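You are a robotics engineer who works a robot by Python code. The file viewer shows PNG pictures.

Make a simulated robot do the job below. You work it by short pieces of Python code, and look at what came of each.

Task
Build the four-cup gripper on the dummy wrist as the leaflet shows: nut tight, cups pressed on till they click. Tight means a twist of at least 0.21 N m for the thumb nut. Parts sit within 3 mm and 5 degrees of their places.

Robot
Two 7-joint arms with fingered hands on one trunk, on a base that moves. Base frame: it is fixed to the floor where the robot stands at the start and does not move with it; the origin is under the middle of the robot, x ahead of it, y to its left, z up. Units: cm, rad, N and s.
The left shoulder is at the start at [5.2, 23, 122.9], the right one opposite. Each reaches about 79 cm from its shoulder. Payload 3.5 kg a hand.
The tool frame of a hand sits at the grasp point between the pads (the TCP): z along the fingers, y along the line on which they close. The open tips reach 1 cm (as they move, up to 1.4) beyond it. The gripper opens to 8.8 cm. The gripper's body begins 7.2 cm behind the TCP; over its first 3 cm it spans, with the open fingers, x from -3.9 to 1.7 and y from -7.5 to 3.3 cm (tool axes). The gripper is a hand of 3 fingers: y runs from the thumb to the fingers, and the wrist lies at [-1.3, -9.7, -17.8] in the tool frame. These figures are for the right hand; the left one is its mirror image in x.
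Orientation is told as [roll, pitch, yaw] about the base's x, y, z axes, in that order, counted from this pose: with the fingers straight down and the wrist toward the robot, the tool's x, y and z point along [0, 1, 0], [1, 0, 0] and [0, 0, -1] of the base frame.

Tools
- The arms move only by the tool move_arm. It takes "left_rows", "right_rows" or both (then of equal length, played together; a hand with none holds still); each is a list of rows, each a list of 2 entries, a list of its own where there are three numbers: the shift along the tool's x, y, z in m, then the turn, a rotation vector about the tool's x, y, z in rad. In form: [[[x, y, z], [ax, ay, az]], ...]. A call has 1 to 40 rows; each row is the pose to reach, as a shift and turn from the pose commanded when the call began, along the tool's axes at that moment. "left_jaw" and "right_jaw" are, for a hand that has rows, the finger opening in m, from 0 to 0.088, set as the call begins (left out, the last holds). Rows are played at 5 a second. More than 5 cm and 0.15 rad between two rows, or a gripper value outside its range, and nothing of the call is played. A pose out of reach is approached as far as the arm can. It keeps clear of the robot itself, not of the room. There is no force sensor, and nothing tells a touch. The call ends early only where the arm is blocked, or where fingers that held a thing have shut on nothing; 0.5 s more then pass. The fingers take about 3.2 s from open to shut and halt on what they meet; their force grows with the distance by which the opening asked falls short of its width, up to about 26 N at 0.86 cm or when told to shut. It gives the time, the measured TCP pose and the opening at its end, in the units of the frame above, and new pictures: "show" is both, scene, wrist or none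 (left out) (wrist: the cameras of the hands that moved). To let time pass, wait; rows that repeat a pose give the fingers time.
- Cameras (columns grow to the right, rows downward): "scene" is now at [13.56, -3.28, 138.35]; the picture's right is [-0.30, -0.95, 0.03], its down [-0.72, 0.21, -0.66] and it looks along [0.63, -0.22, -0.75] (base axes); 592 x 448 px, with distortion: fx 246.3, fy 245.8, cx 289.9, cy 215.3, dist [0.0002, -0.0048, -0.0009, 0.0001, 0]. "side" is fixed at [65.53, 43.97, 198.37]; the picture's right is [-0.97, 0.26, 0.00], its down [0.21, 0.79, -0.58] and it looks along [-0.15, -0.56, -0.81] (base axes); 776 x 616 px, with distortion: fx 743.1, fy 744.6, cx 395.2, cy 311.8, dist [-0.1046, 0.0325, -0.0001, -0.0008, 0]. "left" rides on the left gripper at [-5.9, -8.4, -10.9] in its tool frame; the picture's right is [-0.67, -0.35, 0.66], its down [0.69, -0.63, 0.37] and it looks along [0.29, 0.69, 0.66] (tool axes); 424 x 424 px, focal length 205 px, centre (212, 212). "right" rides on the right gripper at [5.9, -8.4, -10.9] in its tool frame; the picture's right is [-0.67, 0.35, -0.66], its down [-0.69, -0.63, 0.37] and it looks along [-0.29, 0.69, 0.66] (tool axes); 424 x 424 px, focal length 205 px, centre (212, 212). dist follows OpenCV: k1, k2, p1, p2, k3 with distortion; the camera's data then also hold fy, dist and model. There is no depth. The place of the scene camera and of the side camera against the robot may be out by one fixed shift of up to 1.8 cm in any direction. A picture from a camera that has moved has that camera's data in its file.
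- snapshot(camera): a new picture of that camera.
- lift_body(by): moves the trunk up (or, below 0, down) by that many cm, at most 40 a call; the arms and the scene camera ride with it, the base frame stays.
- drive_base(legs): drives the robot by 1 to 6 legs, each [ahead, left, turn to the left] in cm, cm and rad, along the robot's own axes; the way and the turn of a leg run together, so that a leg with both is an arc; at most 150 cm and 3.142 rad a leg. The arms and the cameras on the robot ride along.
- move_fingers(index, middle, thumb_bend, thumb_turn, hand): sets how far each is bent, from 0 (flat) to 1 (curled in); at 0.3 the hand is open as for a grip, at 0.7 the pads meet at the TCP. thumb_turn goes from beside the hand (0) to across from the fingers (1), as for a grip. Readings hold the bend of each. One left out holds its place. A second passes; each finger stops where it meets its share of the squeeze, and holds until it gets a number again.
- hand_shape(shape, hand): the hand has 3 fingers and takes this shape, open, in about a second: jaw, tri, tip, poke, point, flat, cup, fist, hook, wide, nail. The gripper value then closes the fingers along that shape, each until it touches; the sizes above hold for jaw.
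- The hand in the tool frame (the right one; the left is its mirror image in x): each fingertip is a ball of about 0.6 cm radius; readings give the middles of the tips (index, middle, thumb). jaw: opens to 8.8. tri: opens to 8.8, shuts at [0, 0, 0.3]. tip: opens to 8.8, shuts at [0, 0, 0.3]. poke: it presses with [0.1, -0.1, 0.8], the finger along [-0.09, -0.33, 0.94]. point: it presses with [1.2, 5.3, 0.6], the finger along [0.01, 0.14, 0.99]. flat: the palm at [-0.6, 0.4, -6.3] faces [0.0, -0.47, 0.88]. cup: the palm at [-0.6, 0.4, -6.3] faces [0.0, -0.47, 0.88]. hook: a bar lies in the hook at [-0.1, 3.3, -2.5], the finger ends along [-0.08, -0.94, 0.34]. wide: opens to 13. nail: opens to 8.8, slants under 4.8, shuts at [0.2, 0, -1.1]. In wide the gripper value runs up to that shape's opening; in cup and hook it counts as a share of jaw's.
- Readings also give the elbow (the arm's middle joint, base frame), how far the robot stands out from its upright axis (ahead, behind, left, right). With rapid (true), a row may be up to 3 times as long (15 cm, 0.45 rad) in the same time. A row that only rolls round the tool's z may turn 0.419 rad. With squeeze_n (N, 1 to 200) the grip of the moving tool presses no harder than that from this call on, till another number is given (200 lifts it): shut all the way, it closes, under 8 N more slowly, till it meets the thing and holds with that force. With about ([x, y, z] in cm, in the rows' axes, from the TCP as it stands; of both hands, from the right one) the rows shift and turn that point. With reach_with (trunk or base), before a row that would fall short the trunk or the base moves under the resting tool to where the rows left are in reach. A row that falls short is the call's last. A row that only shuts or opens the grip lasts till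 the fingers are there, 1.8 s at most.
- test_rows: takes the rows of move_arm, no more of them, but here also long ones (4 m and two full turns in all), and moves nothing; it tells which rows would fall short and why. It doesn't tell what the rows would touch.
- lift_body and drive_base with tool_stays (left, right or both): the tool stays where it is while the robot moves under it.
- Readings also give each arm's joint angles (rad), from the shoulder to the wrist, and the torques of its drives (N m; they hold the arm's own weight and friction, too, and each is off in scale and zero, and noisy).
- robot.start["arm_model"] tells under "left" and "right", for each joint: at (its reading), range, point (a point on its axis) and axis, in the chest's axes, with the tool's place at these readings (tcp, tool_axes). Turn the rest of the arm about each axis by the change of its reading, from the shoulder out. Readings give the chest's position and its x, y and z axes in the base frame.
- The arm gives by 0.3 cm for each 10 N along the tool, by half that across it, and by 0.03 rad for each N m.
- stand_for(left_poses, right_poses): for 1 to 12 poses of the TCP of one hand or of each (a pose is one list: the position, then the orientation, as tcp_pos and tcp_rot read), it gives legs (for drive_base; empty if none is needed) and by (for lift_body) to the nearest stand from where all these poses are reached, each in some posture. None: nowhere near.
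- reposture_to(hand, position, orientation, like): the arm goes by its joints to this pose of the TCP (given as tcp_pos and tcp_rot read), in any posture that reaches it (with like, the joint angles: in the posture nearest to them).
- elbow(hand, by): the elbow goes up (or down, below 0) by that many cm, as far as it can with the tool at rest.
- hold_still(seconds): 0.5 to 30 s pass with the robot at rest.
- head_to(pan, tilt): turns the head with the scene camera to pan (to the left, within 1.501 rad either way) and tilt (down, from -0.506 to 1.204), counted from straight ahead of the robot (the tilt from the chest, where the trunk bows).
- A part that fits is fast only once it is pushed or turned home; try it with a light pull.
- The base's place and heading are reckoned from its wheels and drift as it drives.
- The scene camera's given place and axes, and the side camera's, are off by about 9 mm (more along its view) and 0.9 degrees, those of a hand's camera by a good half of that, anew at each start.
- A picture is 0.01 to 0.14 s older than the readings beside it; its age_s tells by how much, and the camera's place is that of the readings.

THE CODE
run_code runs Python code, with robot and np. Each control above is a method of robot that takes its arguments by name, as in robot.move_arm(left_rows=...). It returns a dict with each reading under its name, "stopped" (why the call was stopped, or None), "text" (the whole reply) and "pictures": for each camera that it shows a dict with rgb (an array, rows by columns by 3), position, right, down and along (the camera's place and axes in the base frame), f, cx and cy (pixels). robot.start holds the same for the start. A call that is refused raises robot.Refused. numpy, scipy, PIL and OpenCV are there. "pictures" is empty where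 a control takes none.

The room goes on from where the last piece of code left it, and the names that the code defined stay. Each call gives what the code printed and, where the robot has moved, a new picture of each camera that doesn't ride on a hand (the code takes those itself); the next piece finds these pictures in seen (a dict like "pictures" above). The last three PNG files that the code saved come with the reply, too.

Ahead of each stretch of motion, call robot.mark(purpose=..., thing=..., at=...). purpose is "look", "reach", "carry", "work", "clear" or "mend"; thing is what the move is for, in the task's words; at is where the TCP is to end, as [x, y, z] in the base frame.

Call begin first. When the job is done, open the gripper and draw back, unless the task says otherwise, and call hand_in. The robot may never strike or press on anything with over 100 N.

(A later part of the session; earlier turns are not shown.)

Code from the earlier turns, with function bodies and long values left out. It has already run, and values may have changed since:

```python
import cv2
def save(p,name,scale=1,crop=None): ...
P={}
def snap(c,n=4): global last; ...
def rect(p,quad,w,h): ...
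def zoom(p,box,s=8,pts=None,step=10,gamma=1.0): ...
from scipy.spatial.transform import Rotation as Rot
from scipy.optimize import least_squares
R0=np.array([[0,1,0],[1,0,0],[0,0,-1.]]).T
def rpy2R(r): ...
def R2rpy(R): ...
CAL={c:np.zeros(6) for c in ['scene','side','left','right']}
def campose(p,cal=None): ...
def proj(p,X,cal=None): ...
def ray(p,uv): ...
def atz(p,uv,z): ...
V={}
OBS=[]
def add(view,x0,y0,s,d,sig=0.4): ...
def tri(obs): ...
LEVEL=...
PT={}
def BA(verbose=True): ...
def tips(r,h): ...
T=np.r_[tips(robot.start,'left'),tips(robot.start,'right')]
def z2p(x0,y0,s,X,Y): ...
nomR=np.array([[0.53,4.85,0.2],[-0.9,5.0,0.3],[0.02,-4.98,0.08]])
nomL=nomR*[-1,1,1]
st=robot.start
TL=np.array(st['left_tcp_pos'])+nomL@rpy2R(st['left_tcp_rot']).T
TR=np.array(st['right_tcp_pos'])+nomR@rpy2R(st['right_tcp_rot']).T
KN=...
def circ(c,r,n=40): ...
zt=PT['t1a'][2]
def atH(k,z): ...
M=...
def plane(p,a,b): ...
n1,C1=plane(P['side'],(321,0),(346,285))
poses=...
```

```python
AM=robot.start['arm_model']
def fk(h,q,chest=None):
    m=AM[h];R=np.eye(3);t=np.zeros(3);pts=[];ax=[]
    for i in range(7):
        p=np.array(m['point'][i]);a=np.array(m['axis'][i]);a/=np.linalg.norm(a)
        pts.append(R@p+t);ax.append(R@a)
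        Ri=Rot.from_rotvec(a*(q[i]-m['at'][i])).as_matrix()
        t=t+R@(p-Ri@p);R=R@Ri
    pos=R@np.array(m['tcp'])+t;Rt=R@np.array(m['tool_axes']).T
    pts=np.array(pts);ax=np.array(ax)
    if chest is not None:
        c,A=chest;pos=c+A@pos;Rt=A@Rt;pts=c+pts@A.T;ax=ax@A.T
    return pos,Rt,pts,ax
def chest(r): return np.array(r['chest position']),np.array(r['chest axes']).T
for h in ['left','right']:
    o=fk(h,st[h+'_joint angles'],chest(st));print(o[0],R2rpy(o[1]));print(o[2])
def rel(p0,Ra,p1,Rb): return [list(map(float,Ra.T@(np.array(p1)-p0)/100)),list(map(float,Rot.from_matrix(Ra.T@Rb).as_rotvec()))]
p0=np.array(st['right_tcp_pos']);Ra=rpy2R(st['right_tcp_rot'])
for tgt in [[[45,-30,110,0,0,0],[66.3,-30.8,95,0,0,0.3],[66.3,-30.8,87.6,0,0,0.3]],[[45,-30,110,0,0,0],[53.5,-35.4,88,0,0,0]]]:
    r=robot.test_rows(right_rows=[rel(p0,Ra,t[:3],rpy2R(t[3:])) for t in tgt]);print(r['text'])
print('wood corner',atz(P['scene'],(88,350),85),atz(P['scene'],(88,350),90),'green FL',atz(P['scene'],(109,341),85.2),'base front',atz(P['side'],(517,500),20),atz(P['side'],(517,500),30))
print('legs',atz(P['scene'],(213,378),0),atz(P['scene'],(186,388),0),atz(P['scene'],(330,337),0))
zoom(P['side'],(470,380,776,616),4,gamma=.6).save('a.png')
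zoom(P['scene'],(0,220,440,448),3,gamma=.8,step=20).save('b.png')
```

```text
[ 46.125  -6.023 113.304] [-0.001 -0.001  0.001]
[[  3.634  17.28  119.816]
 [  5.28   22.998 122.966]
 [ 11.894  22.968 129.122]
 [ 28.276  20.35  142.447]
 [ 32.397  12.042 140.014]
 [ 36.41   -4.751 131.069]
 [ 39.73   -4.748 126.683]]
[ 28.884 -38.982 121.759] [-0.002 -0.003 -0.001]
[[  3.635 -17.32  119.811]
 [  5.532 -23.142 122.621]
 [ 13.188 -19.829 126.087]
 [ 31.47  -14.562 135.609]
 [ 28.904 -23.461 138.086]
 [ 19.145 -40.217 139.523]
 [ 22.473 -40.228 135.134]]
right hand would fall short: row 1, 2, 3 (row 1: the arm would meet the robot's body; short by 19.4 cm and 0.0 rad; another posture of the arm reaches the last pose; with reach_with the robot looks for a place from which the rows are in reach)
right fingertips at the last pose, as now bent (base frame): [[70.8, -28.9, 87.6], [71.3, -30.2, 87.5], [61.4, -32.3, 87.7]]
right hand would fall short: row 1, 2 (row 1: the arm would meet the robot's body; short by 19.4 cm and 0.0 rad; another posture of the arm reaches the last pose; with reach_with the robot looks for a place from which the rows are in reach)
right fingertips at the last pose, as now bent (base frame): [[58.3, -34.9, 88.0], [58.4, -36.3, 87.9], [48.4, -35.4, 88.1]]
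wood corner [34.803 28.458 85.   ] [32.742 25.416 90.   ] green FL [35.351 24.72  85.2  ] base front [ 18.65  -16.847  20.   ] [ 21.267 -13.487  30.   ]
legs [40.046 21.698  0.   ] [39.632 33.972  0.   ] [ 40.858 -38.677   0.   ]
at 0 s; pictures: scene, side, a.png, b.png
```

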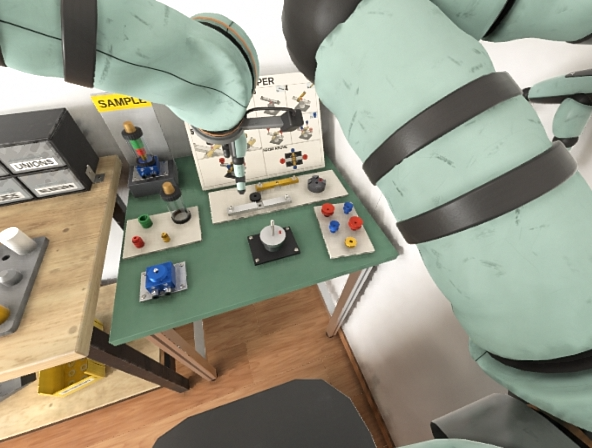

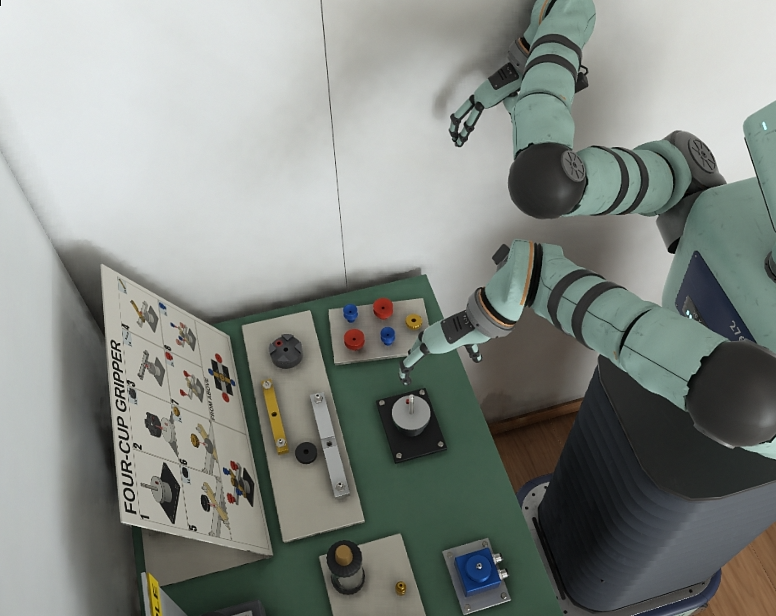

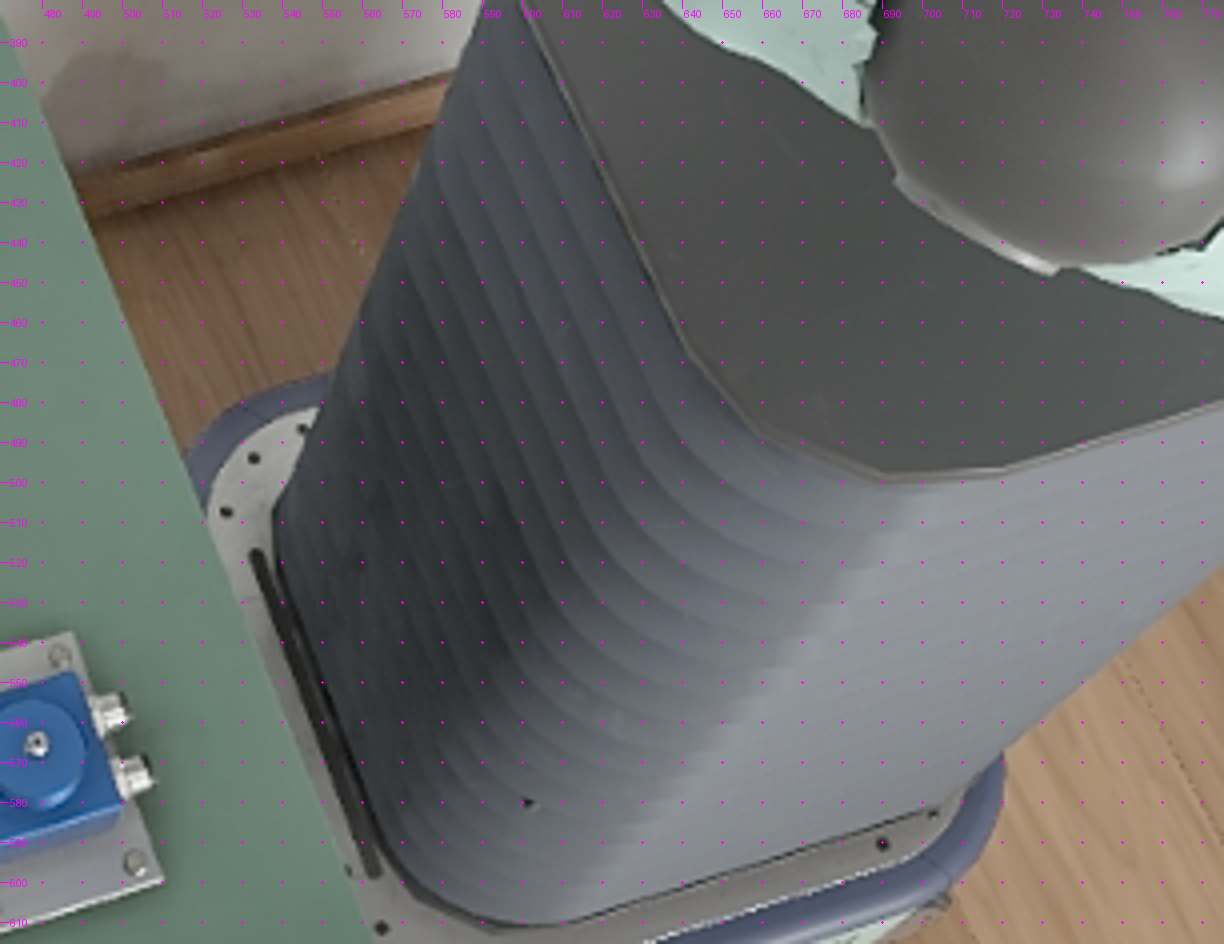

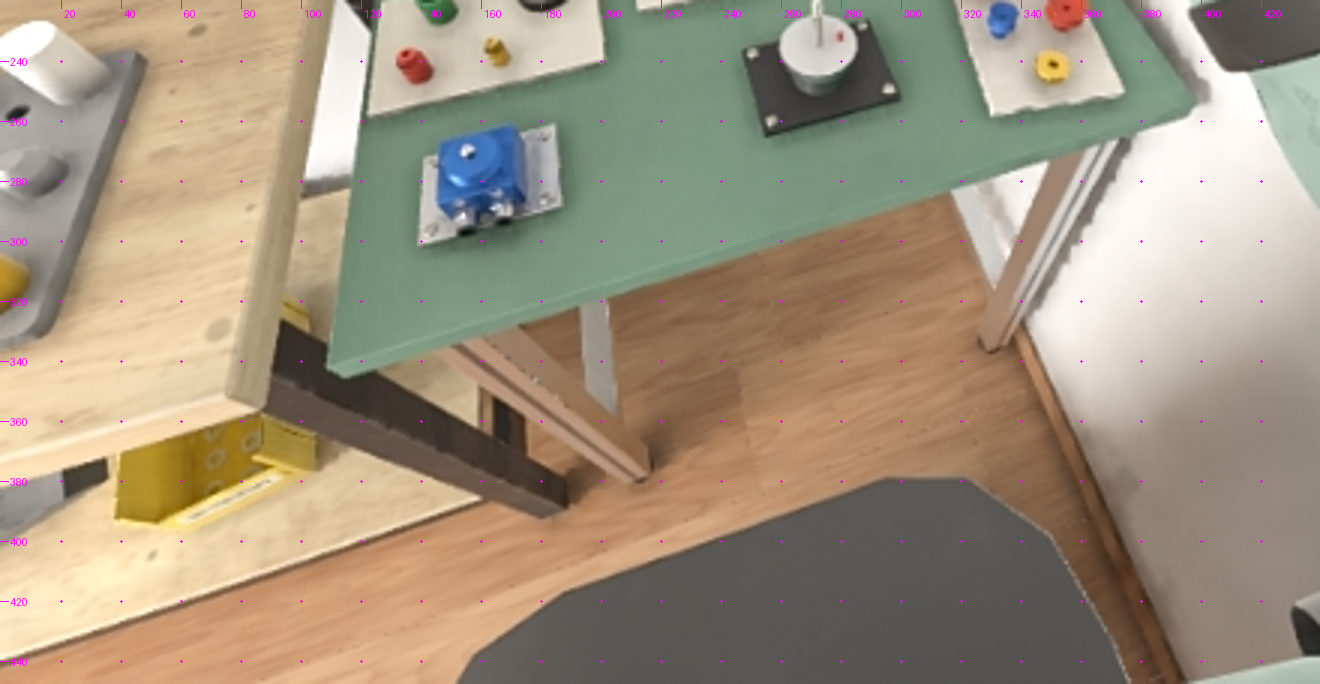

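```python
def jac(h,q,ch):
    pos,R,pts,ax=fk(h,q,ch)
    return pos,R,pts,np.r_[np.cross(ax,pos-pts).T/30,ax.T]
def ik(h,q,ch,p,Rt,it=40,bias=0):
    q=np.array(q,float);lo,hi=np.array(AM[h]['range']).T
    for k in range(it):
        pos,R,pts,J=jac(h,q,ch)
        e=np.r_[(p-pos)/30,Rot.from_matrix(Rt@R.T).as_rotvec()]
        if np.linalg.norm(e)<1e-4 and (bias==0 or k>3):break
        Ji=J.T@np.linalg.inv(J@J.T+1e-4*np.eye(6));dq=Ji@e
        if bias and k<3: dq+=(np.eye(7)-Ji@J)@(-bias*((q-(lo+hi)/2)/((hi-lo)/2))**3)
        q=np.clip(q+dq*min(1,0.3/max(1e-9,abs(dq).max())),lo,hi)
    return q,np.linalg.norm(e),pts
ch=chest(st);ch2=(ch[0]+[5,10,0],ch[1])
def simpath(h,q,ch,way,bias=0):
    pos,R,_,_=fk(h,q,ch);y=R2rpy(R)[2]
    for w in way:
        n=int(max(np.linalg.norm(np.array(w[:3])-pos)/2,abs(w[3]-y)/.1,1))+1;ymin=99;zmin=999;em=0
        for t in np.linspace(0,1,n+1)[1:]:
            q,e,pts=ik(h,q,ch,pos+t*(np.array(w[:3])-pos),rpy2R([0,0,y+t*(w[3]-y)]),bias=bias)
            ymin=min(ymin,pts[3:,1].min());zmin=min(zmin,pts[3,2]);em=max(em,e)
        pos=np.array(w[:3],float);y=w[3]
        print(w,np.round(q,2),'err %.3f'%em,'elbow',np.round(pts[3],0),'ymin %.0f zmin %.0f'%(ymin,zmin))
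    return q
way=[[50,-29,105,0],[66.3,-30.8,87.6,0.25],[48.6,-12.1,98,-0.25],[62.5,-14,87.3,0],[70.4,-19,87.3,0],[48.6,-12.1,98,1.6],[66.5,-11.1,87,0],[42.7,-31.3,87.5,0],[48.6,-12.1,96,1.5],[48.6,-12.1,96,0],[48.6,-12.1,96,-1.5],[53.5,-35.4,88,0],[48.6,-4,97,0],[43,-12,97,0]]
for b in [0,0.1]:
    simpath('right',st['right_joint angles'],ch2,way,b);print()
simpath('left',st['left_joint angles'],ch2,[[42,14,103,-0.75]],0.05)
```

```text
[50, -29, 105, 0] [ 1.15 -0.11  1.16  2.11  1.37  2.86  0.78] err 0.000 elbow [ 36.  -8. 105.] ymin -30 zmin 105
[66.3, -30.8, 87.6, 0.25] [1.07 0.12 1.25 1.08 2.45 1.62 1.57] err 0.000 elbow [ 36. -15. 104.] ymin -34 zmin 101
[48.6, -12.1, 98, -0.25] [ 0.51 -0.4   0.27  2.28  1.75  2.32  2.07] err 0.007 elbow [21. -2. 95.] ymin -33 zmin 95
[62.5, -14, 87.3, 0] [ 0.66 -0.18  0.48  1.58  2.46  1.65  2.35] err 0.000 elbow [27. -8. 96.] ymin -15 zmin 94
[70.4, -19, 87.3, 0] [0.91 0.03 0.62 1.1  2.6  1.42 2.41] err 0.000 elbow [ 33. -13. 101.] ymin -20 zmin 96
[48.6, -12.1, 98, 1.6] [0.63 0.43 0.13 1.79 2.86 2.86 0.77] err 0.220 elbow [ 28. -25.  98.] ymin -25 zmin 97
[66.5, -11.1, 87, 0] [ 0.93 -0.35  0.86  1.37  2.3   1.42  2.28] err 0.099 elbow [ 30.  -2. 101.] ymin -23 zmin 96
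[42.7, -31.3, 87.5, 0] [ 0.42 -0.16  1.    2.14  2.51  2.22  1.5 ] err 0.000 elbow [ 20. -11.  92.] ymin -33 zmin 92
[48.6, -12.1, 96, 1.5] [0.57 0.34 0.18 1.82 2.86 2.86 0.84] err 0.075 elbow [ 26. -23.  96.] ymin -32 zmin 91
[48.6, -12.1, 96, 0] [ 0.45 -0.33  0.31  2.27  1.99  2.34  1.91] err 0.009 elbow [21. -4. 94.] ymin -22 zmin 93
[48.6, -12.1, 96, -1.5] [ 0.62 -0.4   0.15  1.89  0.72  2.73  2.91] err 0.005 elbow [24. -1. 97.] ymin -13 zmin 94
[53.5, -35.4, 88, 0] [0.45 0.24 0.69 1.68 2.86 1.88 2.03] err 0.000 elbow [ 22. -22.  94.] ymin -37 zmin 93
[48.6, -4, 97, 0] [ 0.45 -0.   -0.18  2.23  2.01  2.53  2.37] err 0.000 elbow [ 22. -12.  93.] ymin -35 zmin 92
[43, -12, 97, 0] [ 0.28  0.16 -0.01  2.48  2.1   2.69  2.2 ] err 0.000 elbow [ 18. -18.  91.] ymin -18 zmin 91

[50, -29, 105, 0] [ 1.72 -0.17  1.78  2.11  1.54  2.08  0.9 ] err 0.000 elbow [ 39.  -2. 120.] ymin -30 zmin 120
[66.3, -30.8, 87.6, 0.25] [1.35 0.1  1.81 1.08 2.11 1.47 1.34] err 0.000 elbow [ 39. -13. 111.] ymin -34 zmin 111
[48.6, -12.1, 98, -0.25] [ 2.39 -0.4   2.57  2.33  2.11  1.03  1.52] err 0.374 elbow [ 29.   9. 131.] ymin -33 zmin 111
[62.5, -14, 87.3, 0] [ 1.79 -0.35  2.35  1.59  2.13  0.97  1.52] err 0.319 elbow [ 36.   4. 118.] ymin -17 zmin 118
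[70.4, -19, 87.3, 0] [ 1.56 -0.13  2.07  1.11  1.97  0.96  1.84] err 0.000 elbow [ 39.  -4. 114.] ymin -20 zmin 114
[48.6, -12.1, 98, 1.6] [ 2.02 -0.18  2.37  1.8   0.92  2.24 -0.44] err 0.000 elbow [ 37.   1. 126.] ymin -24 zmin 114
[66.5, -11.1, 87, 0] [ 1.64 -0.4   2.1   1.38  2.06  0.95  1.84] err 0.005 elbow [ 35.   3. 115.] ymin -22 zmin 115
[42.7, -31.3, 87.5, 0] [ 1.39 -0.18  2.1   2.14  2.05  2.    0.67] err 0.008 elbow [ 37.  -4. 109.] ymin -33 zmin 109
[48.6, -12.1, 96, 1.5] [ 2.   -0.18  2.41  1.83  1.05  2.14 -0.34] err 0.000 elbow [ 37.   1. 126.] ymin -32 zmin 110
[48.6, -12.1, 96, 0] [ 2.27 -0.4   2.57  2.29  2.12  1.26  1.15] err 0.255 elbow [ 31.   8. 129.] ymin -22 zmin 123
[48.6, -12.1, 96, -1.5] [ 2.13 -0.4   2.35  2.09  1.14  1.08  3.  ] err 0.614 elbow [ 33.   7. 126.] ymin -20 zmin 126
[53.5, -35.4, 88, 0] [1.44 0.   2.04 1.69 2.05 1.65 1.01] err 0.407 elbow [ 39.  -9. 112.] ymin -37 zmin 112
[48.6, -4, 97, 0] [ 2.52 -0.4   2.57  2.39  2.16  1.15  1.39] err 0.765 elbow [ 27.  10. 134.] ymin -35 zmin 112
[43, -12, 97, 0] [ 2.34 -0.4   2.57  2.51  2.14  1.41  1.  ] err 0.701 elbow [ 30.   9. 130.] ymin -18 zmin 130

[42, 14, 103, -0.75] [ 1.84  1.02 -1.68  2.36  1.27 -1.02  1.54] err 0.000 elbow [ 35.  48. 131.] ymin 7 zmin 131
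at 0 s; pictures: none, as the robot has not moved
```

```python
rng=np.random.default_rng(0)
def swivel(h,pts):
    S,E,W=pts[1],pts[3],pts[5];u=(W-S)/np.linalg.norm(W-S)
    d=np.array([0,0,-1.]);d-=u*(d@u);d/=np.linalg.norm(d);o=np.cross(d,u)*(1 if h=='right' else -1)
    return np.degrees(np.arctan2((E-S)@o,(E-S)@d))
def sols(h,ch,w,n=150):
    lo,hi=np.array(AM[h]['range']).T;out=[]
    for i in range(n):
        q,e,pts=ik(h,rng.uniform(lo,hi),ch,np.array(w[:3],float),rpy2R([0,0,w[3]]),it=40)
        if e<1e-3: out.append((int(q[5]>0),swivel(h,pts),q,pts[3],np.minimum(q-lo,hi-q).min()))
    out.sort(key=lambda o:(o[0],o[1]));return out
for w in [[66.3,-30.8,87.6,0.25],[70.4,-19,87.3,0],[48.6,-12.1,96,0],[48.6,-12.1,96,1.57],[48.6,-12.1,96,-1.2],[47.5,-35,88,0]]:
    print(w);lastk=None
    for o in sols('right',ch2,w,110):
        k=(o[0],o[1]//30)
        if k!=lastk: print('  ',o[0],int(o[1]),np.round(o[2],2),np.round(o[3]),round(o[4],2))
        lastk=k
```

```text
[66.3, -30.8, 87.6, 0.25]
   0 -126 [ 1.66  0.34  2.57  1.06 -0.89 -1.05 -1.41] [ 41. -16. 120.] 0.0
   0 -81 [ 1.37  0.11  1.86  1.08 -0.23 -1.45 -0.99] [ 39. -13. 111.] 0.51
   0 -30 [ 0.95  0.18  0.99  1.07  0.5  -1.64 -0.44] [ 34. -17. 102.] 0.58
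   0 -27 [ 0.92  0.19  0.94  1.07  0.54 -1.64 -0.41] [ 34. -18. 102.] 0.6
   0 0 [ 0.77  0.38  0.51  1.06  0.86 -1.57 -0.19] [ 31. -23. 101.] 0.78
   0 31 [ 0.7   0.63  0.05  1.06  1.17 -1.37 -0.02] [ 29. -29. 102.] 1.02
   0 84 [ 0.89  1.04 -0.86  1.07  1.66 -0.86  0.07] [ 29. -36. 111.] 1.03
   0 99 [ 1.04  1.11 -1.2   1.08  1.83 -0.69  0.03] [ 30. -36. 115.] 1.04
   0 121 [ 1.31  1.13 -1.73  1.08  2.19 -0.46 -0.15] [ 32. -35. 119.] 0.67
   0 152 [ 1.62  1.   -2.43  1.07 -2.86 -0.31 -1.03] [ 35. -31. 124.] 0.0
   1 -61 [1.19 0.09 1.5  1.08 2.29 1.57 1.45] [ 37. -14. 107.] 0.49
   1 -55 [1.14 0.1  1.4  1.08 2.35 1.6  1.49] [ 37. -14. 106.] 0.5
   1 -28 [0.93 0.19 0.96 1.07 2.67 1.64 1.73] [ 34. -18. 102.] 0.19
   1 23 [ 0.71  0.56  0.17  1.06 -2.86  1.43  2.27] [ 30. -28. 102.] 0.0
   1 30 [ 0.7   0.63  0.06  1.06 -2.75  1.38  2.34] [ 29. -29. 102.] 0.11
   1 74 [ 0.82  0.98 -0.67  1.07 -2.09  0.96  2.71] [ 29. -35. 109.] 0.29
   1 109 [ 1.16  1.13 -1.44  1.08 -1.47  0.58  2.82] [ 31. -36. 117.] 0.18
   1 121 [ 1.3   1.13 -1.72  1.08 -1.19  0.46  2.76] [ 32. -35. 119.] 0.24
   1 160 [ 1.66  0.94 -2.57  1.06  0.44  0.33  1.72] [ 36. -30. 124.] 0.0
[70.4, -19, 87.3, 0]
   0 -125 [ 1.75  0.05  2.57  1.1  -1.   -0.68 -1.08] [ 40.  -7. 120.] 0.0
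   0 -92 [ 1.53 -0.14  2.    1.11 -0.61 -1.   -0.75] [ 38.  -4. 114.] 0.26
   0 -61 [ 1.23 -0.18  1.38  1.11 -0.23 -1.24 -0.39] [ 36.  -6. 107.] 0.23
   0 -50 [ 1.12 -0.15  1.17  1.11 -0.1  -1.31 -0.26] [ 35.  -7. 105.] 0.26
   0 -26 [ 0.95 -0.02  0.74  1.1   0.19 -1.4   0.01] [ 34. -11. 102.] 0.38
   0 8 [ 0.82  0.25  0.19  1.09  0.58 -1.41  0.35] [ 32. -19. 100.] 0.66
   0 32 [ 0.82  0.46 -0.17  1.09  0.81 -1.33  0.55] [ 32. -23. 102.] 0.86
   0 73 [ 0.99  0.78 -0.86  1.1   1.14 -1.04  0.82] [ 34. -29. 109.] 1.07
   0 116 [ 1.4   0.89 -1.74  1.11  1.41 -0.61  1.01] [ 37. -29. 119.] 0.83
   0 131 [ 1.54  0.85 -2.03  1.11  1.52 -0.45  1.04] [ 38. -27. 121.] 0.53
   0 150 [ 1.69  0.75 -2.38  1.1   1.71 -0.25  1.01] [ 39. -24. 124.] 0.18
   1 -125 [1.75 0.05 2.57 1.1  1.79 0.68 1.71] [ 40.  -7. 120.] 0.0
   1 -62 [ 1.24 -0.18  1.4   1.11  2.21  1.24  2.06] [ 36.  -5. 107.] 0.22
   1 -53 [ 1.15 -0.16  1.23  1.11  2.29  1.29  2.12] [ 36.  -6. 105.] 0.25
   1 -12 [0.88 0.08 0.51 1.09 2.67 1.42 2.48] [ 33. -14. 101.] 0.19
   1 3 [0.83 0.22 0.25 1.09 2.86 1.42 2.65] [ 33. -18. 100.] 0.0
   1 62 [ 0.92  0.71 -0.66  1.1  -2.7   1.14 -3.  ] [ 33. -28. 107.] 0.0
   1 107 [ 1.31  0.89 -1.55  1.11 -2.15  0.71 -2.53] [ 36. -29. 117.] 0.47
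   1 125 [ 1.48  0.87 -1.9   1.11 -1.94  0.53 -2.38] [ 37. -28. 120.] 0.62
[48.6, -12.1, 96, 0]
   0 -27 [ 0.48 -0.4   0.37  2.27  0.51 -2.3   0.39] [21. -2. 95.] 0.0
   0 6 [ 0.38  0.12  0.03  2.27  1.01 -2.44  1.07] [ 21. -17.  92.] 0.25
   0 37 [ 0.42  0.58 -0.22  2.27  1.2  -2.23  1.41] [ 22. -29.  97.] 0.24
   0 61 [ 0.55  0.94 -0.48  2.28  1.23 -1.94  1.59] [ 24. -36. 105.] 0.24
   0 91 [ 0.99  1.28 -1.07  2.3   1.17 -1.52  1.8 ] [ 27. -39. 117.] 0.22
   0 120 [ 1.79  1.3  -2.03  2.3   0.99 -1.12  2.07] [ 30. -35. 130.] 0.21
   1 -11 [ 0.41 -0.16  0.19  2.27  2.07  2.41  2.04] [20. -9. 92.] 0.24
   1 91 [ 0.99  1.28 -1.07  2.3  -2.86  1.52 -2.23] [ 27. -39. 117.] 0.01
   1 124 [ 1.86  1.27 -2.12  2.3  -2.76  1.08 -1.61] [ 30. -35. 131.] 0.1
[48.6, -12.1, 96, 1.57]
   0 -104 [ 1.92 -0.24  2.29  1.8  -0.45 -2.33 -1.89] [ 37.   2. 123.] 0.16
   0 -88 [ 1.71 -0.36  1.97  1.81  0.18 -2.86 -1.37] [ 36.   3. 117.] 0.0
   0 17 [ 0.58  0.38  0.14  1.79  2.44 -2.86  0.29] [ 27. -24.  97.] 0.0
   0 31 [ 0.57  0.57 -0.02  1.78  2.23 -2.39 -0.03] [ 26. -28.  99.] 0.47
   0 113 [ 1.52  1.34 -1.71  1.82  2.58 -0.91 -0.99] [ 29. -37. 126.] 0.28
   0 120 [ 1.68  1.31 -1.94  1.81  2.71 -0.82 -1.13] [ 30. -36. 128.] 0.15
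   1 -122 [ 2.09 -0.06  2.57  1.8   1.01  1.94 -0.28] [ 37.  -1. 129.] 0.0
   1 -116 [ 2.04 -0.13  2.48  1.8   1.01  2.06 -0.34] [ 37.   0. 127.] 0.09
   1 -88 [ 1.71 -0.36  1.97  1.81  0.73  2.86 -0.82] [ 36.   3. 117.] 0.0
   1 27 [ 0.57  0.51  0.03  1.78 -2.86  2.51  1.2 ] [ 26. -27.  98.] 0.0
   1 30 [ 0.57  0.56 -0.01  1.78 -2.74  2.41  1.29] [ 26. -28.  99.] 0.12
   1 76 [ 0.79  1.14 -0.67  1.8  -1.76  1.48  1.78] [ 26. -38. 112.] 0.71
   1 96 [ 1.1   1.3  -1.14  1.81 -1.4   1.15  1.79] [ 27. -39. 119.] 0.7
   1 120 [ 1.68  1.31 -1.94  1.81 -0.87  0.83  1.58] [ 30. -36. 128.] 0.63
[48.6, -12.1, 96, -1.2]
   0 -19 [ 0.53 -0.36  0.07  2.01 -0.07 -2.55  1.74] [22. -2. 95.] 0.04
   0 85 [ 1.21  0.92 -1.19  2.05  2.27 -2.86 -2.53] [ 35. -31. 115.] 0.0
   0 100 [ 1.45  0.97 -1.49  2.05  2.02 -2.37 -2.81] [ 36. -30. 121.] 0.19
   0 123 [ 1.86  0.91 -1.98  2.04  1.91 -1.84 -3.  ] [ 37. -26. 130.] 0.0
   1 -20 [ 0.53 -0.38  0.09  2.01  1.04  2.51  2.86] [22. -2. 95.] 0.02
   1 86 [ 1.22  0.93 -1.2   2.05  2.86  2.82 -1.93] [ 35. -31. 116.] 0.0
   1 101 [ 1.48  0.97 -1.52  2.05 -2.86  2.34 -1.42] [ 36. -30. 122.] 0.0
   1 128 [ 1.93  0.88 -2.07  2.04 -2.31  1.74 -0.96] [ 37. -25. 132.] 0.47
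[47.5, -35, 88, 0]
   0 -115 [ 1.74  0.25  2.48  1.9  -0.33 -1.48 -1.7 ] [ 41. -13. 122.] 0.09
   0 -86 [ 1.45 -0.02  2.11  1.91  0.02 -1.82 -1.22] [ 39.  -8. 112.] 0.38
   0 -45 [ 0.87 -0.14  1.42  1.92  0.6  -2.14 -0.47] [ 30. -10.  98.] 0.27
   0 -22 [ 0.55 -0.02  1.04  1.91  0.87 -2.14 -0.12] [ 24. -14.  93.] 0.38
   0 56 [-0.02  0.9   0.17  1.88  1.23 -1.36  0.53] [  9. -38. 101.] 0.63
   0 68 [-0.04  1.05  0.06  1.88  1.23 -1.2   0.6 ] [  9. -40. 105.] 0.63
   0 97 [ 0.05  1.45 -0.33  1.89  1.18 -0.8   0.8 ] [ 12. -44. 115.] 0.63
   0 120 [ 0.68  1.7  -1.2   1.92  0.94 -0.48  1.13] [ 16. -43. 123.] 0.6
   1 -123 [1.8  0.34 2.57 1.89 1.95 1.38 0.53] [ 41. -15. 125.] 0.0
   1 -113 [1.73 0.23 2.46 1.9  1.96 1.5  0.59] [ 41. -12. 122.] 0.11
   1 -67 [ 1.19 -0.12  1.8   1.92  2.1   2.01  0.94] [ 36.  -8. 105.] 0.28
   1 -56 [ 1.02 -0.14  1.6   1.92  2.17  2.09  1.06] [ 33.  -8. 101.] 0.26
   1 -26 [ 0.6  -0.05  1.1   1.91  2.47  2.15  1.47] [ 25. -13.  94.] 0.35
   1 41 [ 0.04  0.69  0.31  1.88 -2.86  1.56  2.66] [ 11. -34.  97.] 0.0
   1 63 [-0.03  0.98  0.11  1.88 -2.62  1.27  3.  ] [  9. -39. 103.] 0.0
   1 127 [ 1.17  1.71 -1.78  1.92 -2.59  0.39 -2.  ] [ 18. -43. 125.] 0.27
at 0 s; pictures: none, as the robot has not moved
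```

```python
robot.mark(purpose="reach",thing="stand for the gripper parts, clear of the wall",at=[33.2,-28,121.5])
S=robot.drive_base(legs=[[4,11,0]])
print(S['text'])
```

```text
clock: 1.8
left_tcp_pos: [50.25, 5.32, 113.05]
left_tcp_rot: [0.0, 0.001, 0.002]
left_opening: 8.76
left_shape: jaw
left_bend: [0.3, 0.3, 0.3, 0.97]
left_fingertips: [[-0.54, 4.87, 0.18], [0.9, 4.98, 0.28], [0.01, -4.96, 0.08]]
left_joint angles: [2.384, 0.517, -1.871, 1.73, 1.944, -1.244, 2.044]
left_joint torques: [14.46, 5.06, 3.32, -1.82, -0.51, 0.02, 0.03]
left_elbow: [31.77, 31.48, 142.76]
right_tcp_pos: [33.11, -27.68, 121.51]
right_tcp_rot: [0.0, 0.003, 0.003]
right_opening: 8.77
right_shape: jaw
right_bend: [0.3, 0.3, 0.3, 0.97]
right_fingertips: [[0.53, 4.81, 0.21], [-0.9, 5.04, 0.33], [0.05, -5.0, 0.07]]
right_joint angles: [2.162, 0.084, 1.436, 2.363, 0.489, 2.52, 0.178]
right_joint torques: [9.51, 3.34, -3.46, -3.1, 0.07, 0.21, 0.0]
right_elbow: [35.03, -3.4, 135.57]
trunk travel left (down, up): [-27.6, 17.9]
robot x, y, heading: [3.92, 11.2, 0.002]
stands out: [52.8, 25.1, 29.4, 45.2]
chest position: [3.76, 11.13, 120.02]
chest axes: [[0.996, 0.0025, -0.0892], [-0.0026, 1.0, -0.0006], [0.0892, 0.0008, 0.996]]
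head pan, tilt: [-0.309, 0.763]
at 2 s; pictures: scene, side
```

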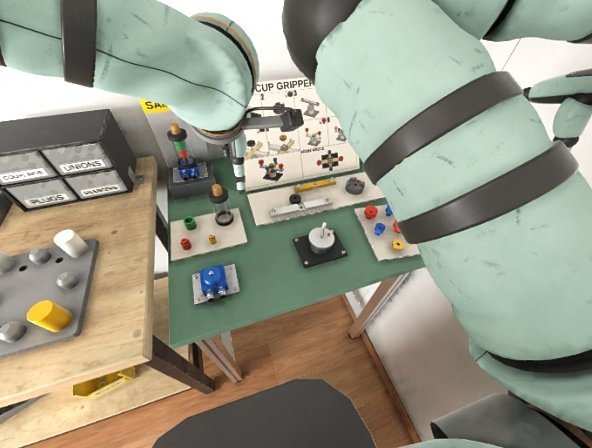

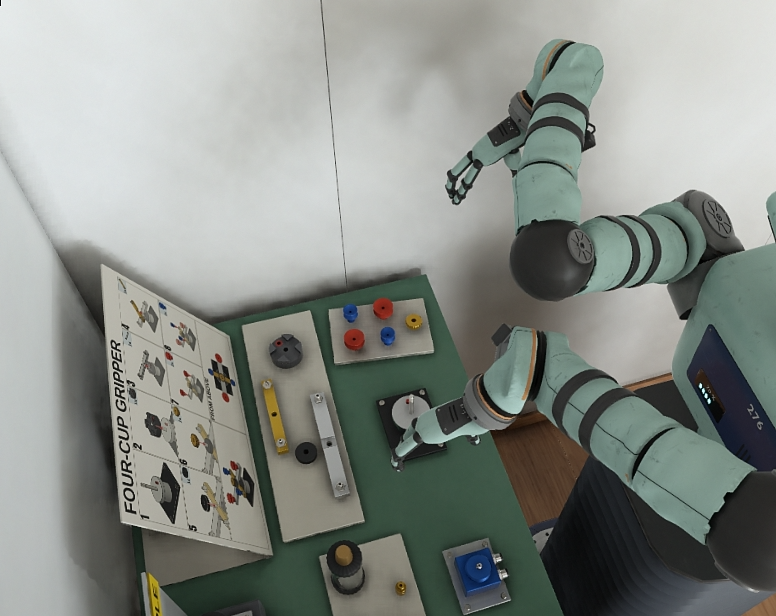

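```python
RD={}
def view(c,name,n=4):
    p=snap(c,n);p['cam']=c;V[name]=p;RD[name]=S;return p
for c in ['left','right','scene','side']: view(c,c+'1')
def cur(h): return np.array(S[h+'_tcp_pos'],float),rpy2R(S[h+'_tcp_rot'])
def W(w):
    if isinstance(w,tuple) and len(w)==2: return np.array(w[0],float),w[1]
    return np.array(w[:3],float),rpy2R([0,0,w[3]] if len(w)==4 else w[3:])
def mkpath(start,way,step=3.5,astep=0.12,n=None,round_=0.0,ease=True):
    ps=[start]+[W(w) for w in way]
    Z=np.array([np.r_[p,R2rpy(R)] for p,R in ps]);Z[:,5]=np.unwrap(Z[:,5])
    L=np.maximum(np.linalg.norm(np.diff(Z[:,:3],axis=0),axis=1)/step,np.linalg.norm(np.diff(Z[:,3:],axis=0),axis=1)/astep)+1e-6
    s_=np.r_[0,np.cumsum(L)]
    if n is None: n=int(np.ceil(s_[-1]*(1.25 if ease else 1)-1e-3));n=max(n,1)
    t=np.linspace(0,1,n+1)[1:]
    if ease: t=t-0.25*np.sin(2*np.pi*t)/(2*np.pi)
    out=[]
    for u in t*s_[-1]:
        w=min(round_,u,s_[-1]-u);uu=u+np.linspace(-1,1,21)*max(w,0)
        z=np.array([np.interp(uu,s_,Z[:,k]).mean() for k in range(6)])
        out.append((z[:3],rpy2R(z[3:])))
    return out
def torows(start,path): return [rel(start[0],start[1],p,R) for p,R in path]
pl=mkpath(cur('left'),[[46,15,110,-0.45],[43,16,104,-0.75]],n=10,round_=1)
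pr=mkpath(cur('right'),[[48,-26,116,0],[55,-19,112,0]],n=10,round_=1.5)
print(robot.test_rows(left_rows=torows(cur('left'),pl),right_rows=torows(cur('right'),pr))['text'])
ch=chest(S)
qa=simpath('right',S['right_joint angles'],ch,[[48,-26,116,0],[55,-19,112,0]],0.05)
qb,e,_=ik('right',[0.8,0.8,-0.4,1.5,1.25,-1.5,0.6],ch,np.array([58,-20,108.]),rpy2R([0,0,0.1]));print(qb,e)
for t in np.linspace(0,1,11):
    o=fk('right',qa+t*(qb-qa),ch);print(np.round(o[0]),np.round(o[2][3]),np.round(o[2][5]))
```

```text
every row is in reach
left fingertips at the last pose, as now bent (base frame): [[46.1, 12.2, 103.9], [47.2, 13.2, 103.8], [39.2, 19.3, 104.0]]
right fingertips at the last pose, as now bent (base frame): [[59.8, -18.6, 112.0], [59.9, -20.0, 111.9], [49.9, -19.1, 112.1]]
[48, -26, 116, 0] [ 1.8  -0.13  1.48  2.09  1.1   2.45  0.79] err 0.000 elbow [ 38.  -1. 123.] ymin -29 zmin 123
[55, -19, 112, 0] [ 1.61 -0.33  1.34  1.96  1.43  2.25  1.28] err 0.000 elbow [ 35.   3. 116.] ymin -26 zmin 116
[ 0.831  1.048 -0.265  1.802  1.59  -1.854  1.07 ] 3.283443849067003e-08
[ 55. -19. 112.] [ 35.   3. 116.] [ 45. -20. 130.]
[ 52. -32. 117.] [ 37.  -1. 116.] [ 44. -23. 133.]
[ 47. -42. 126.] [ 38.  -5. 115.] [ 43. -24. 135.]
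[ 41. -45. 139.] [ 39.  -9. 114.] [ 42. -25. 137.]
[ 38. -41. 151.] [ 39. -14. 113.] [ 42. -25. 139.]
[ 39. -30. 159.] [ 38. -18. 112.] [ 42. -24. 140.]
[ 44. -18. 159.] [ 36. -22. 111.] [ 43. -23. 139.]
[ 52.  -8. 151.] [ 35. -26. 111.] [ 44. -22. 138.]
[ 58.  -5. 136.] [ 32. -29. 111.] [ 46. -21. 135.]
[ 61.  -9. 121.] [ 30. -33. 111.] [ 48. -21. 131.]
[ 58. -20. 108.] [ 27. -35. 112.] [ 48. -22. 126.]
at 2 s; pictures: scene, side
```

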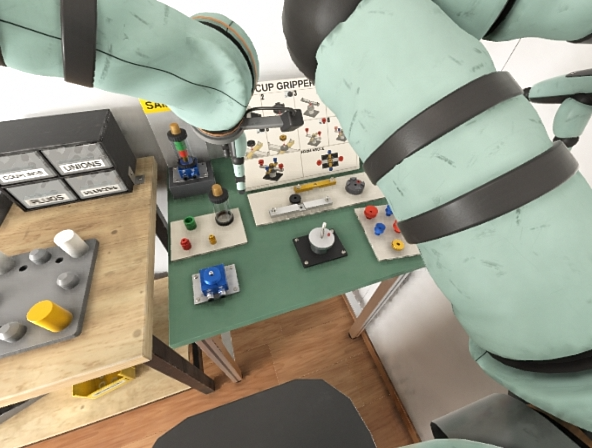

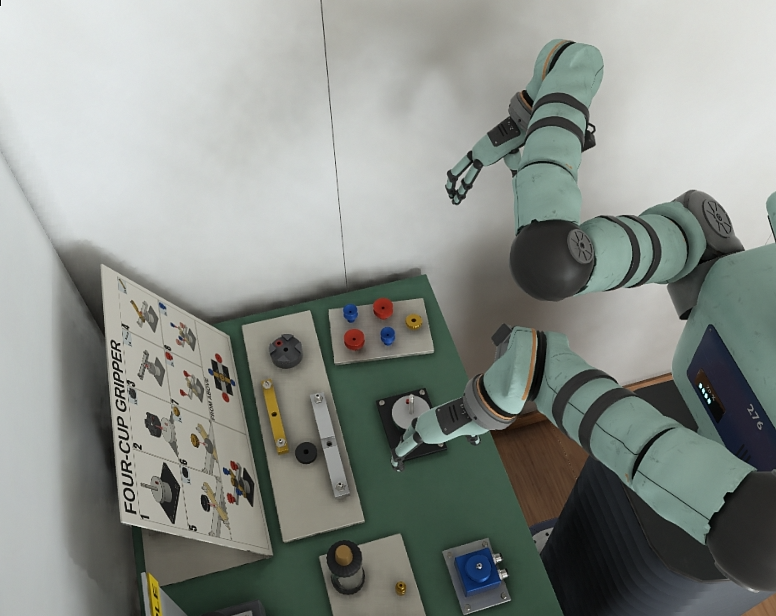

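```python
def simrows(h,q,path,bias):
    em=0;ym=99
    for p,R in path:
        q,e,pts=ik(h,q,ch,p,R,bias=bias);em=max(em,e);ym=min(ym,pts[3:,1].min())
    return q,em,ym,pts
def jpath(qa,qb):
    O=[fk('right',qa+t*(qb-qa),ch) for t in np.linspace(0,1,13)]
    X=np.array([o[0] for o in O]);a,b=X[0],X[-1];u=np.clip((X-a)@(b-a)/max(1e-6,(b-a)@(b-a)),0,1)
    dev=np.linalg.norm(X-a-u[:,None]*(b-a),axis=1).max()
    return dev,X.min(0),X.max(0),np.linalg.norm(np.diff(X,axis=0),axis=1).sum()
Bs=[]
for w in [[62,-22,102,0.2],[60,-15,104,0.2],[63,-25,98,0.3]]:
    for o in sols('right',ch,w,50):
        if o[0]==0 and 0<o[1]<110 and o[4]>0.3: Bs.append((w,o[1],o[2]))
res=[]
import time;t0=time.time()
for i in range(70):
    A=[rng.uniform(52,68),rng.uniform(-26,-12),rng.uniform(104,122),rng.uniform(-0.9,0.9),rng.uniform(-1.4,-0.3),rng.uniform(-1,0.6)]
    path=mkpath(cur('right'),[A],step=3,astep=0.12,ease=False)
    q,em,ym,pts=simrows('right',S['right_joint angles'],path,0.04)
    if em>0.01: continue
    best=min(((jpath(q,b[2]),b) for b in Bs[::3]),key=lambda x:x[0][3])
    res.append((best[0][3],A,q,best))
res.sort(key=lambda r:r[0]);print(time.time()-t0)
for r in res[:10]: print(np.round(r[1],2),np.round(r[2],2),'\n    ',[np.round(x,1) for x in r[3][0]],r[3][1][0],int(r[3][1][1]),np.round(r[3][1][2],2))
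```

```text
4.384758949279785
[ 62.63 -18.5  114.69  -0.61  -0.88  -0.31] [ 0.73  0.01 -0.01  1.83  1.62  1.45  3.  ] 
     [np.float64(16.9), array([ 62.6, -25. ,  98. ]), array([ 68.5,  -6. , 130. ]), np.float64(65.9)] [63, -25, 98, 0.3] 38 [ 0.72  0.76 -0.03  1.42  1.38 -1.67  0.36]
[ 62.1  -12.45 118.52  -0.89  -0.81  -0.18] [ 0.92  0.14 -0.3   1.71  1.41  1.91  2.75] 
     [np.float64(15.2), array([ 62.1, -25. ,  98. ]), array([ 69.9,  -4.8, 133.2]), np.float64(67.8)] [63, -25, 98, 0.3] 38 [ 0.72  0.76 -0.03  1.42  1.38 -1.67  0.36]
[ 61.28 -17.72 106.53  -0.34  -0.6   -0.38] [ 0.65 -0.16  0.16  1.91  1.84  1.48  2.83] 
     [np.float64(23.0), array([ 61.3, -25. ,  98. ]), array([ 67.6,  -6.2, 128.8]), np.float64(73.9)] [63, -25, 98, 0.3] 38 [ 0.72  0.76 -0.03  1.42  1.38 -1.67  0.36]
[ 65.92 -25.64 106.39  -0.3   -0.51  -0.5 ] [ 0.87 -0.09  0.47  1.65  1.92  1.39  2.81] 
     [np.float64(26.5), array([ 63., -32.,  98.]), array([ 69.4, -10.6, 132. ]), np.float64(80.3)] [63, -25, 98, 0.3] 38 [ 0.72  0.76 -0.03  1.42  1.38 -1.67  0.36]
[ 54.71 -24.45 119.45  -0.37  -0.85  -0.82] [ 0.83  0.31 -0.12  1.98  1.27  2.24  2.67] 
     [np.float64(21.8), array([ 53.2, -27.6,  98. ]), array([ 69.2,  -8.6, 138.3]), np.float64(80.9)] [63, -25, 98, 0.3] 38 [ 0.72  0.76 -0.03  1.42  1.38 -1.67  0.36]
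[ 53.29 -25.4  112.61  -0.65  -0.49  -0.63] [0.77 0.18 0.   1.95 1.26 2.29 2.31] 
     [np.float64(26.0), array([ 52.6, -30.1,  98. ]), array([ 69.4,  -9.5, 136.1]), np.float64(84.2)] [63, -25, 98, 0.3] 38 [ 0.72  0.76 -0.03  1.42  1.38 -1.67  0.36]
[ 66.48 -25.11 106.77   0.34  -0.86  -0.78] [ 0.89 -0.4   0.92  1.82  2.7   0.62  2.71] 
     [np.float64(28.3), array([ 62.5, -32.4,  98. ]), array([ 66.5,  -8.8, 134.3]), np.float64(86.6)] [63, -25, 98, 0.3] 38 [ 0.72  0.76 -0.03  1.42  1.38 -1.67  0.36]
[ 62.4  -14.42 105.2   -0.63  -0.39   0.48] [ 0.78 -0.4   0.61  2.01  2.55  1.46  1.59] 
     [np.float64(29.1), array([ 61.9, -28.5,  98. ]), array([ 66.5,  -6.9, 134.1]), np.float64(91.6)] [63, -25, 98, 0.3] 38 [ 0.72  0.76 -0.03  1.42  1.38 -1.67  0.36]
[ 58.38 -13.06 105.02  -0.04  -0.43  -0.13] [ 0.72 -0.4   0.48  2.13  2.28  1.66  2.25] 
     [np.float64(29.3), array([ 58.4, -27.6,  98. ]), array([ 66.6,  -6.2, 133.9]), np.float64(92.6)] [63, -25, 98, 0.3] 38 [ 0.72  0.76 -0.03  1.42  1.38 -1.67  0.36]
[ 66.09 -24.26 113.74  -0.04  -0.6   -0.37] [ 1.07 -0.2   0.79  1.84  2.29  1.4   2.37] 
     [np.float64(27.3), array([ 61.2, -35.9,  98. ]), array([ 67.9, -10.2, 140.8]), np.float64(95.5)] [63, -25, 98, 0.3] 38 [ 0.72  0.76 -0.03  1.42  1.38 -1.67  0.36]
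at 2 s; pictures: none, as the robot has not moved
```

```python
res=[]
for i in range(200):
    A=[rng.uniform(56,66),rng.uniform(-28,-14),rng.uniform(110,124),rng.uniform(-1.3,-0.3),rng.uniform(-1.4,-0.4),rng.uniform(-0.5,0.9)]
    path=mkpath(cur('right'),[A],step=3,astep=0.12,ease=False)
    q,em,ym,pts=simrows('right',S['right_joint angles'],path,0.04)
    if em>0.01 or ym<-32: continue
    best=min(((jpath(q,b[2]),b) for b in Bs[::3]),key=lambda x:x[0][3])
    res.append((best[0][3],A,q,best))
res.sort(key=lambda r:r[0])
for r in res[:6]:
    print(np.round(r[1],2),np.round(r[2],2),'\n    ',[np.round(x,1) for x in r[3][0]],r[3][1][0],int(r[3][1][1]),np.round(r[3][1][2],2))
    pl=mkpath(cur('left'),[[46,15,110,-0.45],[43,17,104,-0.75]],n=15,round_=1)
    pr=mkpath(cur('right'),[r[1]],n=15)
    print(robot.test_rows(left_rows=torows(cur('left'),pl),right_rows=torows(cur('right'),pr))['text'].split('\n')[0])
```

```text
[ 64.85 -16.48 112.72  -1.18  -0.78  -0.21] [ 0.91  0.13 -0.28  1.33  1.2   1.86  2.93] 
     [np.float64(15.6), array([ 63., -25.,  98.]), array([ 73.2,  -8.1, 126.2]), np.float64(58.9)] [63, -25, 98, 0.3] 38 [ 0.72  0.76 -0.03  1.42  1.38 -1.67  0.36]
right hand would fall short: row 1, 2, 3, 4, 5, 6, 7, 8, 9, 10, 11, 12, 13, 14, 15 (row 1: the arm would meet the other arm; short by 0.3 cm and 0.017 rad; the last pose is in reach with the trunk moved by 5.0 cm; with reach_with the robot looks for a place from which the rows are in reach)
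[ 64.26 -16.48 113.89  -1.22  -0.82  -0.45] [ 1.1   0.12 -0.32  1.    0.94  2.21  2.84] 
     [np.float64(16.4), array([ 63., -25.,  98.]), array([ 76.1, -10.1, 127.4]), np.float64(60.8)] [63, -25, 98, 0.3] 38 [ 0.72  0.76 -0.03  1.42  1.38 -1.67  0.36]
right hand would fall short: row 1, 2, 3, 4, 5, 6, 7, 8, 9, 10, 11, 12, 13, 14, 15 (row 1: the arm would meet the other arm; short by 0.3 cm and 0.017 rad; another posture of the arm reaches the last pose; with reach_with the robot looks for a place from which the rows are in reach)
[ 63.87 -22.74 112.95  -1.15  -0.99  -0.44] [ 0.99  0.36 -0.49  1.17  1.09  2.24  3.  ] 
     [np.float64(18.0), array([ 63., -25.,  98.]), array([ 74.5, -10.8, 126.9]), np.float64(60.9)] [63, -25, 98, 0.3] 38 [ 0.72  0.76 -0.03  1.42  1.38 -1.67  0.36]
right hand would fall short: row 2, 3, 4, 5, 6 (row 2: the arm would meet the other arm; short by 1.6 cm and 0.087 rad; another posture of the arm reaches the last pose; with reach_with the robot looks for a place from which the rows are in reach)
[ 62.31 -17.62 117.77  -1.29  -0.73   0.24] [ 0.68 -0.03 -0.02  1.86  1.65  1.15  2.7 ] 
     [np.float64(14.8), array([ 62.3, -25. ,  98. ]), array([ 67.7,  -4.3, 129.3]), np.float64(61.4)] [63, -25, 98, 0.3] 38 [ 0.72  0.76 -0.03  1.42  1.38 -1.67  0.36]
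right hand would fall short: row 2, 3, 4, 5, 6, 7, 8, 9, 10, 11, 12, 13, 14, 15 (row 2: the arm would meet the other arm; short by 1.7 cm and 0.087 rad; another posture of the arm reaches the last pose; with reach_with the robot looks for a place from which the rows are in reach)
[ 64.26 -25.36 117.26  -1.13  -0.96  -0.43] [ 0.98  0.34 -0.29  1.26  1.17  1.99  3.  ] 
     [np.float64(17.2), array([ 63. , -26.1,  98. ]), array([ 73.9, -11.5, 130. ]), np.float64(62.0)] [63, -25, 98, 0.3] 38 [ 0.72  0.76 -0.03  1.42  1.38 -1.67  0.36]
right hand would fall short: row 2, 3, 4, 5, 6 (row 2: the arm would meet the other arm; short by 1.6 cm and 0.07 rad; another posture of the arm reaches the last pose; with reach_with the robot looks for a place from which the rows are in reach)
[ 62.18 -18.12 113.29  -1.19  -0.68  -0.13] [ 0.79  0.13 -0.22  1.6   1.32  1.74  2.75] 
     [np.float64(16.9), array([ 62.2, -25. ,  98. ]), array([ 70.8,  -7.1, 127.7]), np.float64(62.1)] [63, -25, 98, 0.3] 38 [ 0.72  0.76 -0.03  1.42  1.38 -1.67  0.36]
right hand would fall short: row 2, 3, 4, 5, 6, 7, 8, 9, 10, 11, 12, 13, 14, 15 (row 2: the arm would meet the other arm; short by 1.7 cm and 0.07 rad; another posture of the arm reaches the last pose; with reach_with the robot looks for a place from which the rows are in reach)
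at 2 s; pictures: scene, side
```

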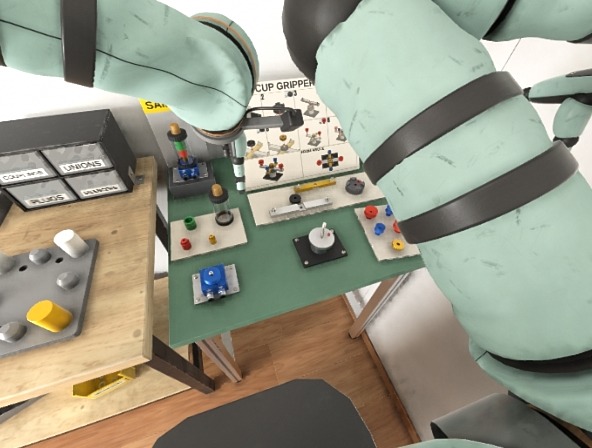

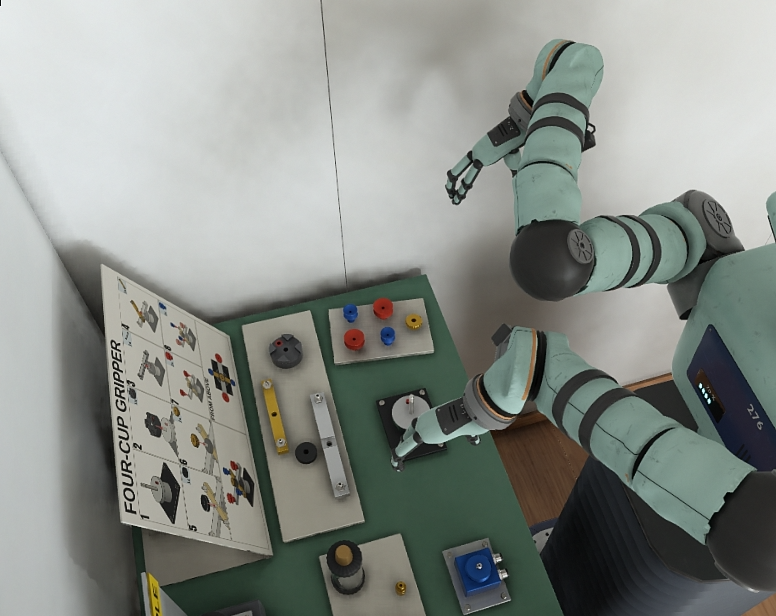

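```python
def brief(h='right'):
    print('stopped',S['stopped'],'| t',S['clock'],'pos',S[h+'_tcp_pos'],'rot',S[h+'_tcp_rot'],'open',S[h+'_opening'],'tips',S[h+'_fingertips'])
    print('  q',S[h+'_joint angles'],'tau',S[h+'_joint torques'],'elbow',S[h+'_elbow'],'chest',S['chest position'],'out',S['stands out'])
    for l in S['text'].split('\n'):
        if ':' not in l or l.split(':')[0] not in st: print('  !!',l)
robot.mark(purpose="clear",thing="left hand, out of the way of the dummy wrist",at=[43,17,104])
pl=mkpath(cur('left'),[[46,14,110,-0.45],[43,17,104,-0.75]],n=9,round_=1)
S=robot.move_arm(left_rows=torows(cur('left'),pl));brief('left')
view('left','left2')
save(V['left2'],'a.png',2)
for A in [[62.3,-18,117,-1.2,-0.75,0.2],[62,-18,114,-0.8,-0.85,-0.1]]:
    pr=mkpath(cur('right'),[A],n=13)
    print(robot.test_rows(right_rows=torows(cur('right'),pr))['text'].split('\n')[0])
```

```text
stopped None | t 4.1 pos [42.87, 16.97, 103.98] rot [0.002, -0.005, -0.744] open 8.76 tips [[-0.54, 4.87, 0.18], [0.9, 4.98, 0.28], [0.01, -4.96, 0.08]]
  q [2.007, 1.068, -1.847, 2.325, 1.262, -0.838, 1.457] tau [12.76, 1.89, 4.08, -0.59, -0.41, 0.09, 0.01] elbow [32.26, 49.77, 135.18] chest [3.74, 11.14, 120.02] out [44.9, 25.1, 45.9, 45.2]
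  !! left joints allow a turn about the tool's z of: [0.175, -2.094]
right hand would fall short: row 3, 4, 5, 6, 7, 8, 9, 10, 11, 12, 13 (row 3: the arm would meet the robot's body; short by 1.0 cm and 0.052 rad; another posture of the arm reaches the last pose; with reach_with the robot looks for a place from which the rows are in reach)
right hand would fall short: row 4, 5, 6, 7, 8, 9, 10, 11, 12, 13 (row 4: the arm would meet the robot's body; short by 2.6 cm and 0.087 rad; another posture of the arm reaches the last pose; with reach_with the robot looks for a place from which the rows are in reach)
at 4 s; pictures: scene, side, a.png
```

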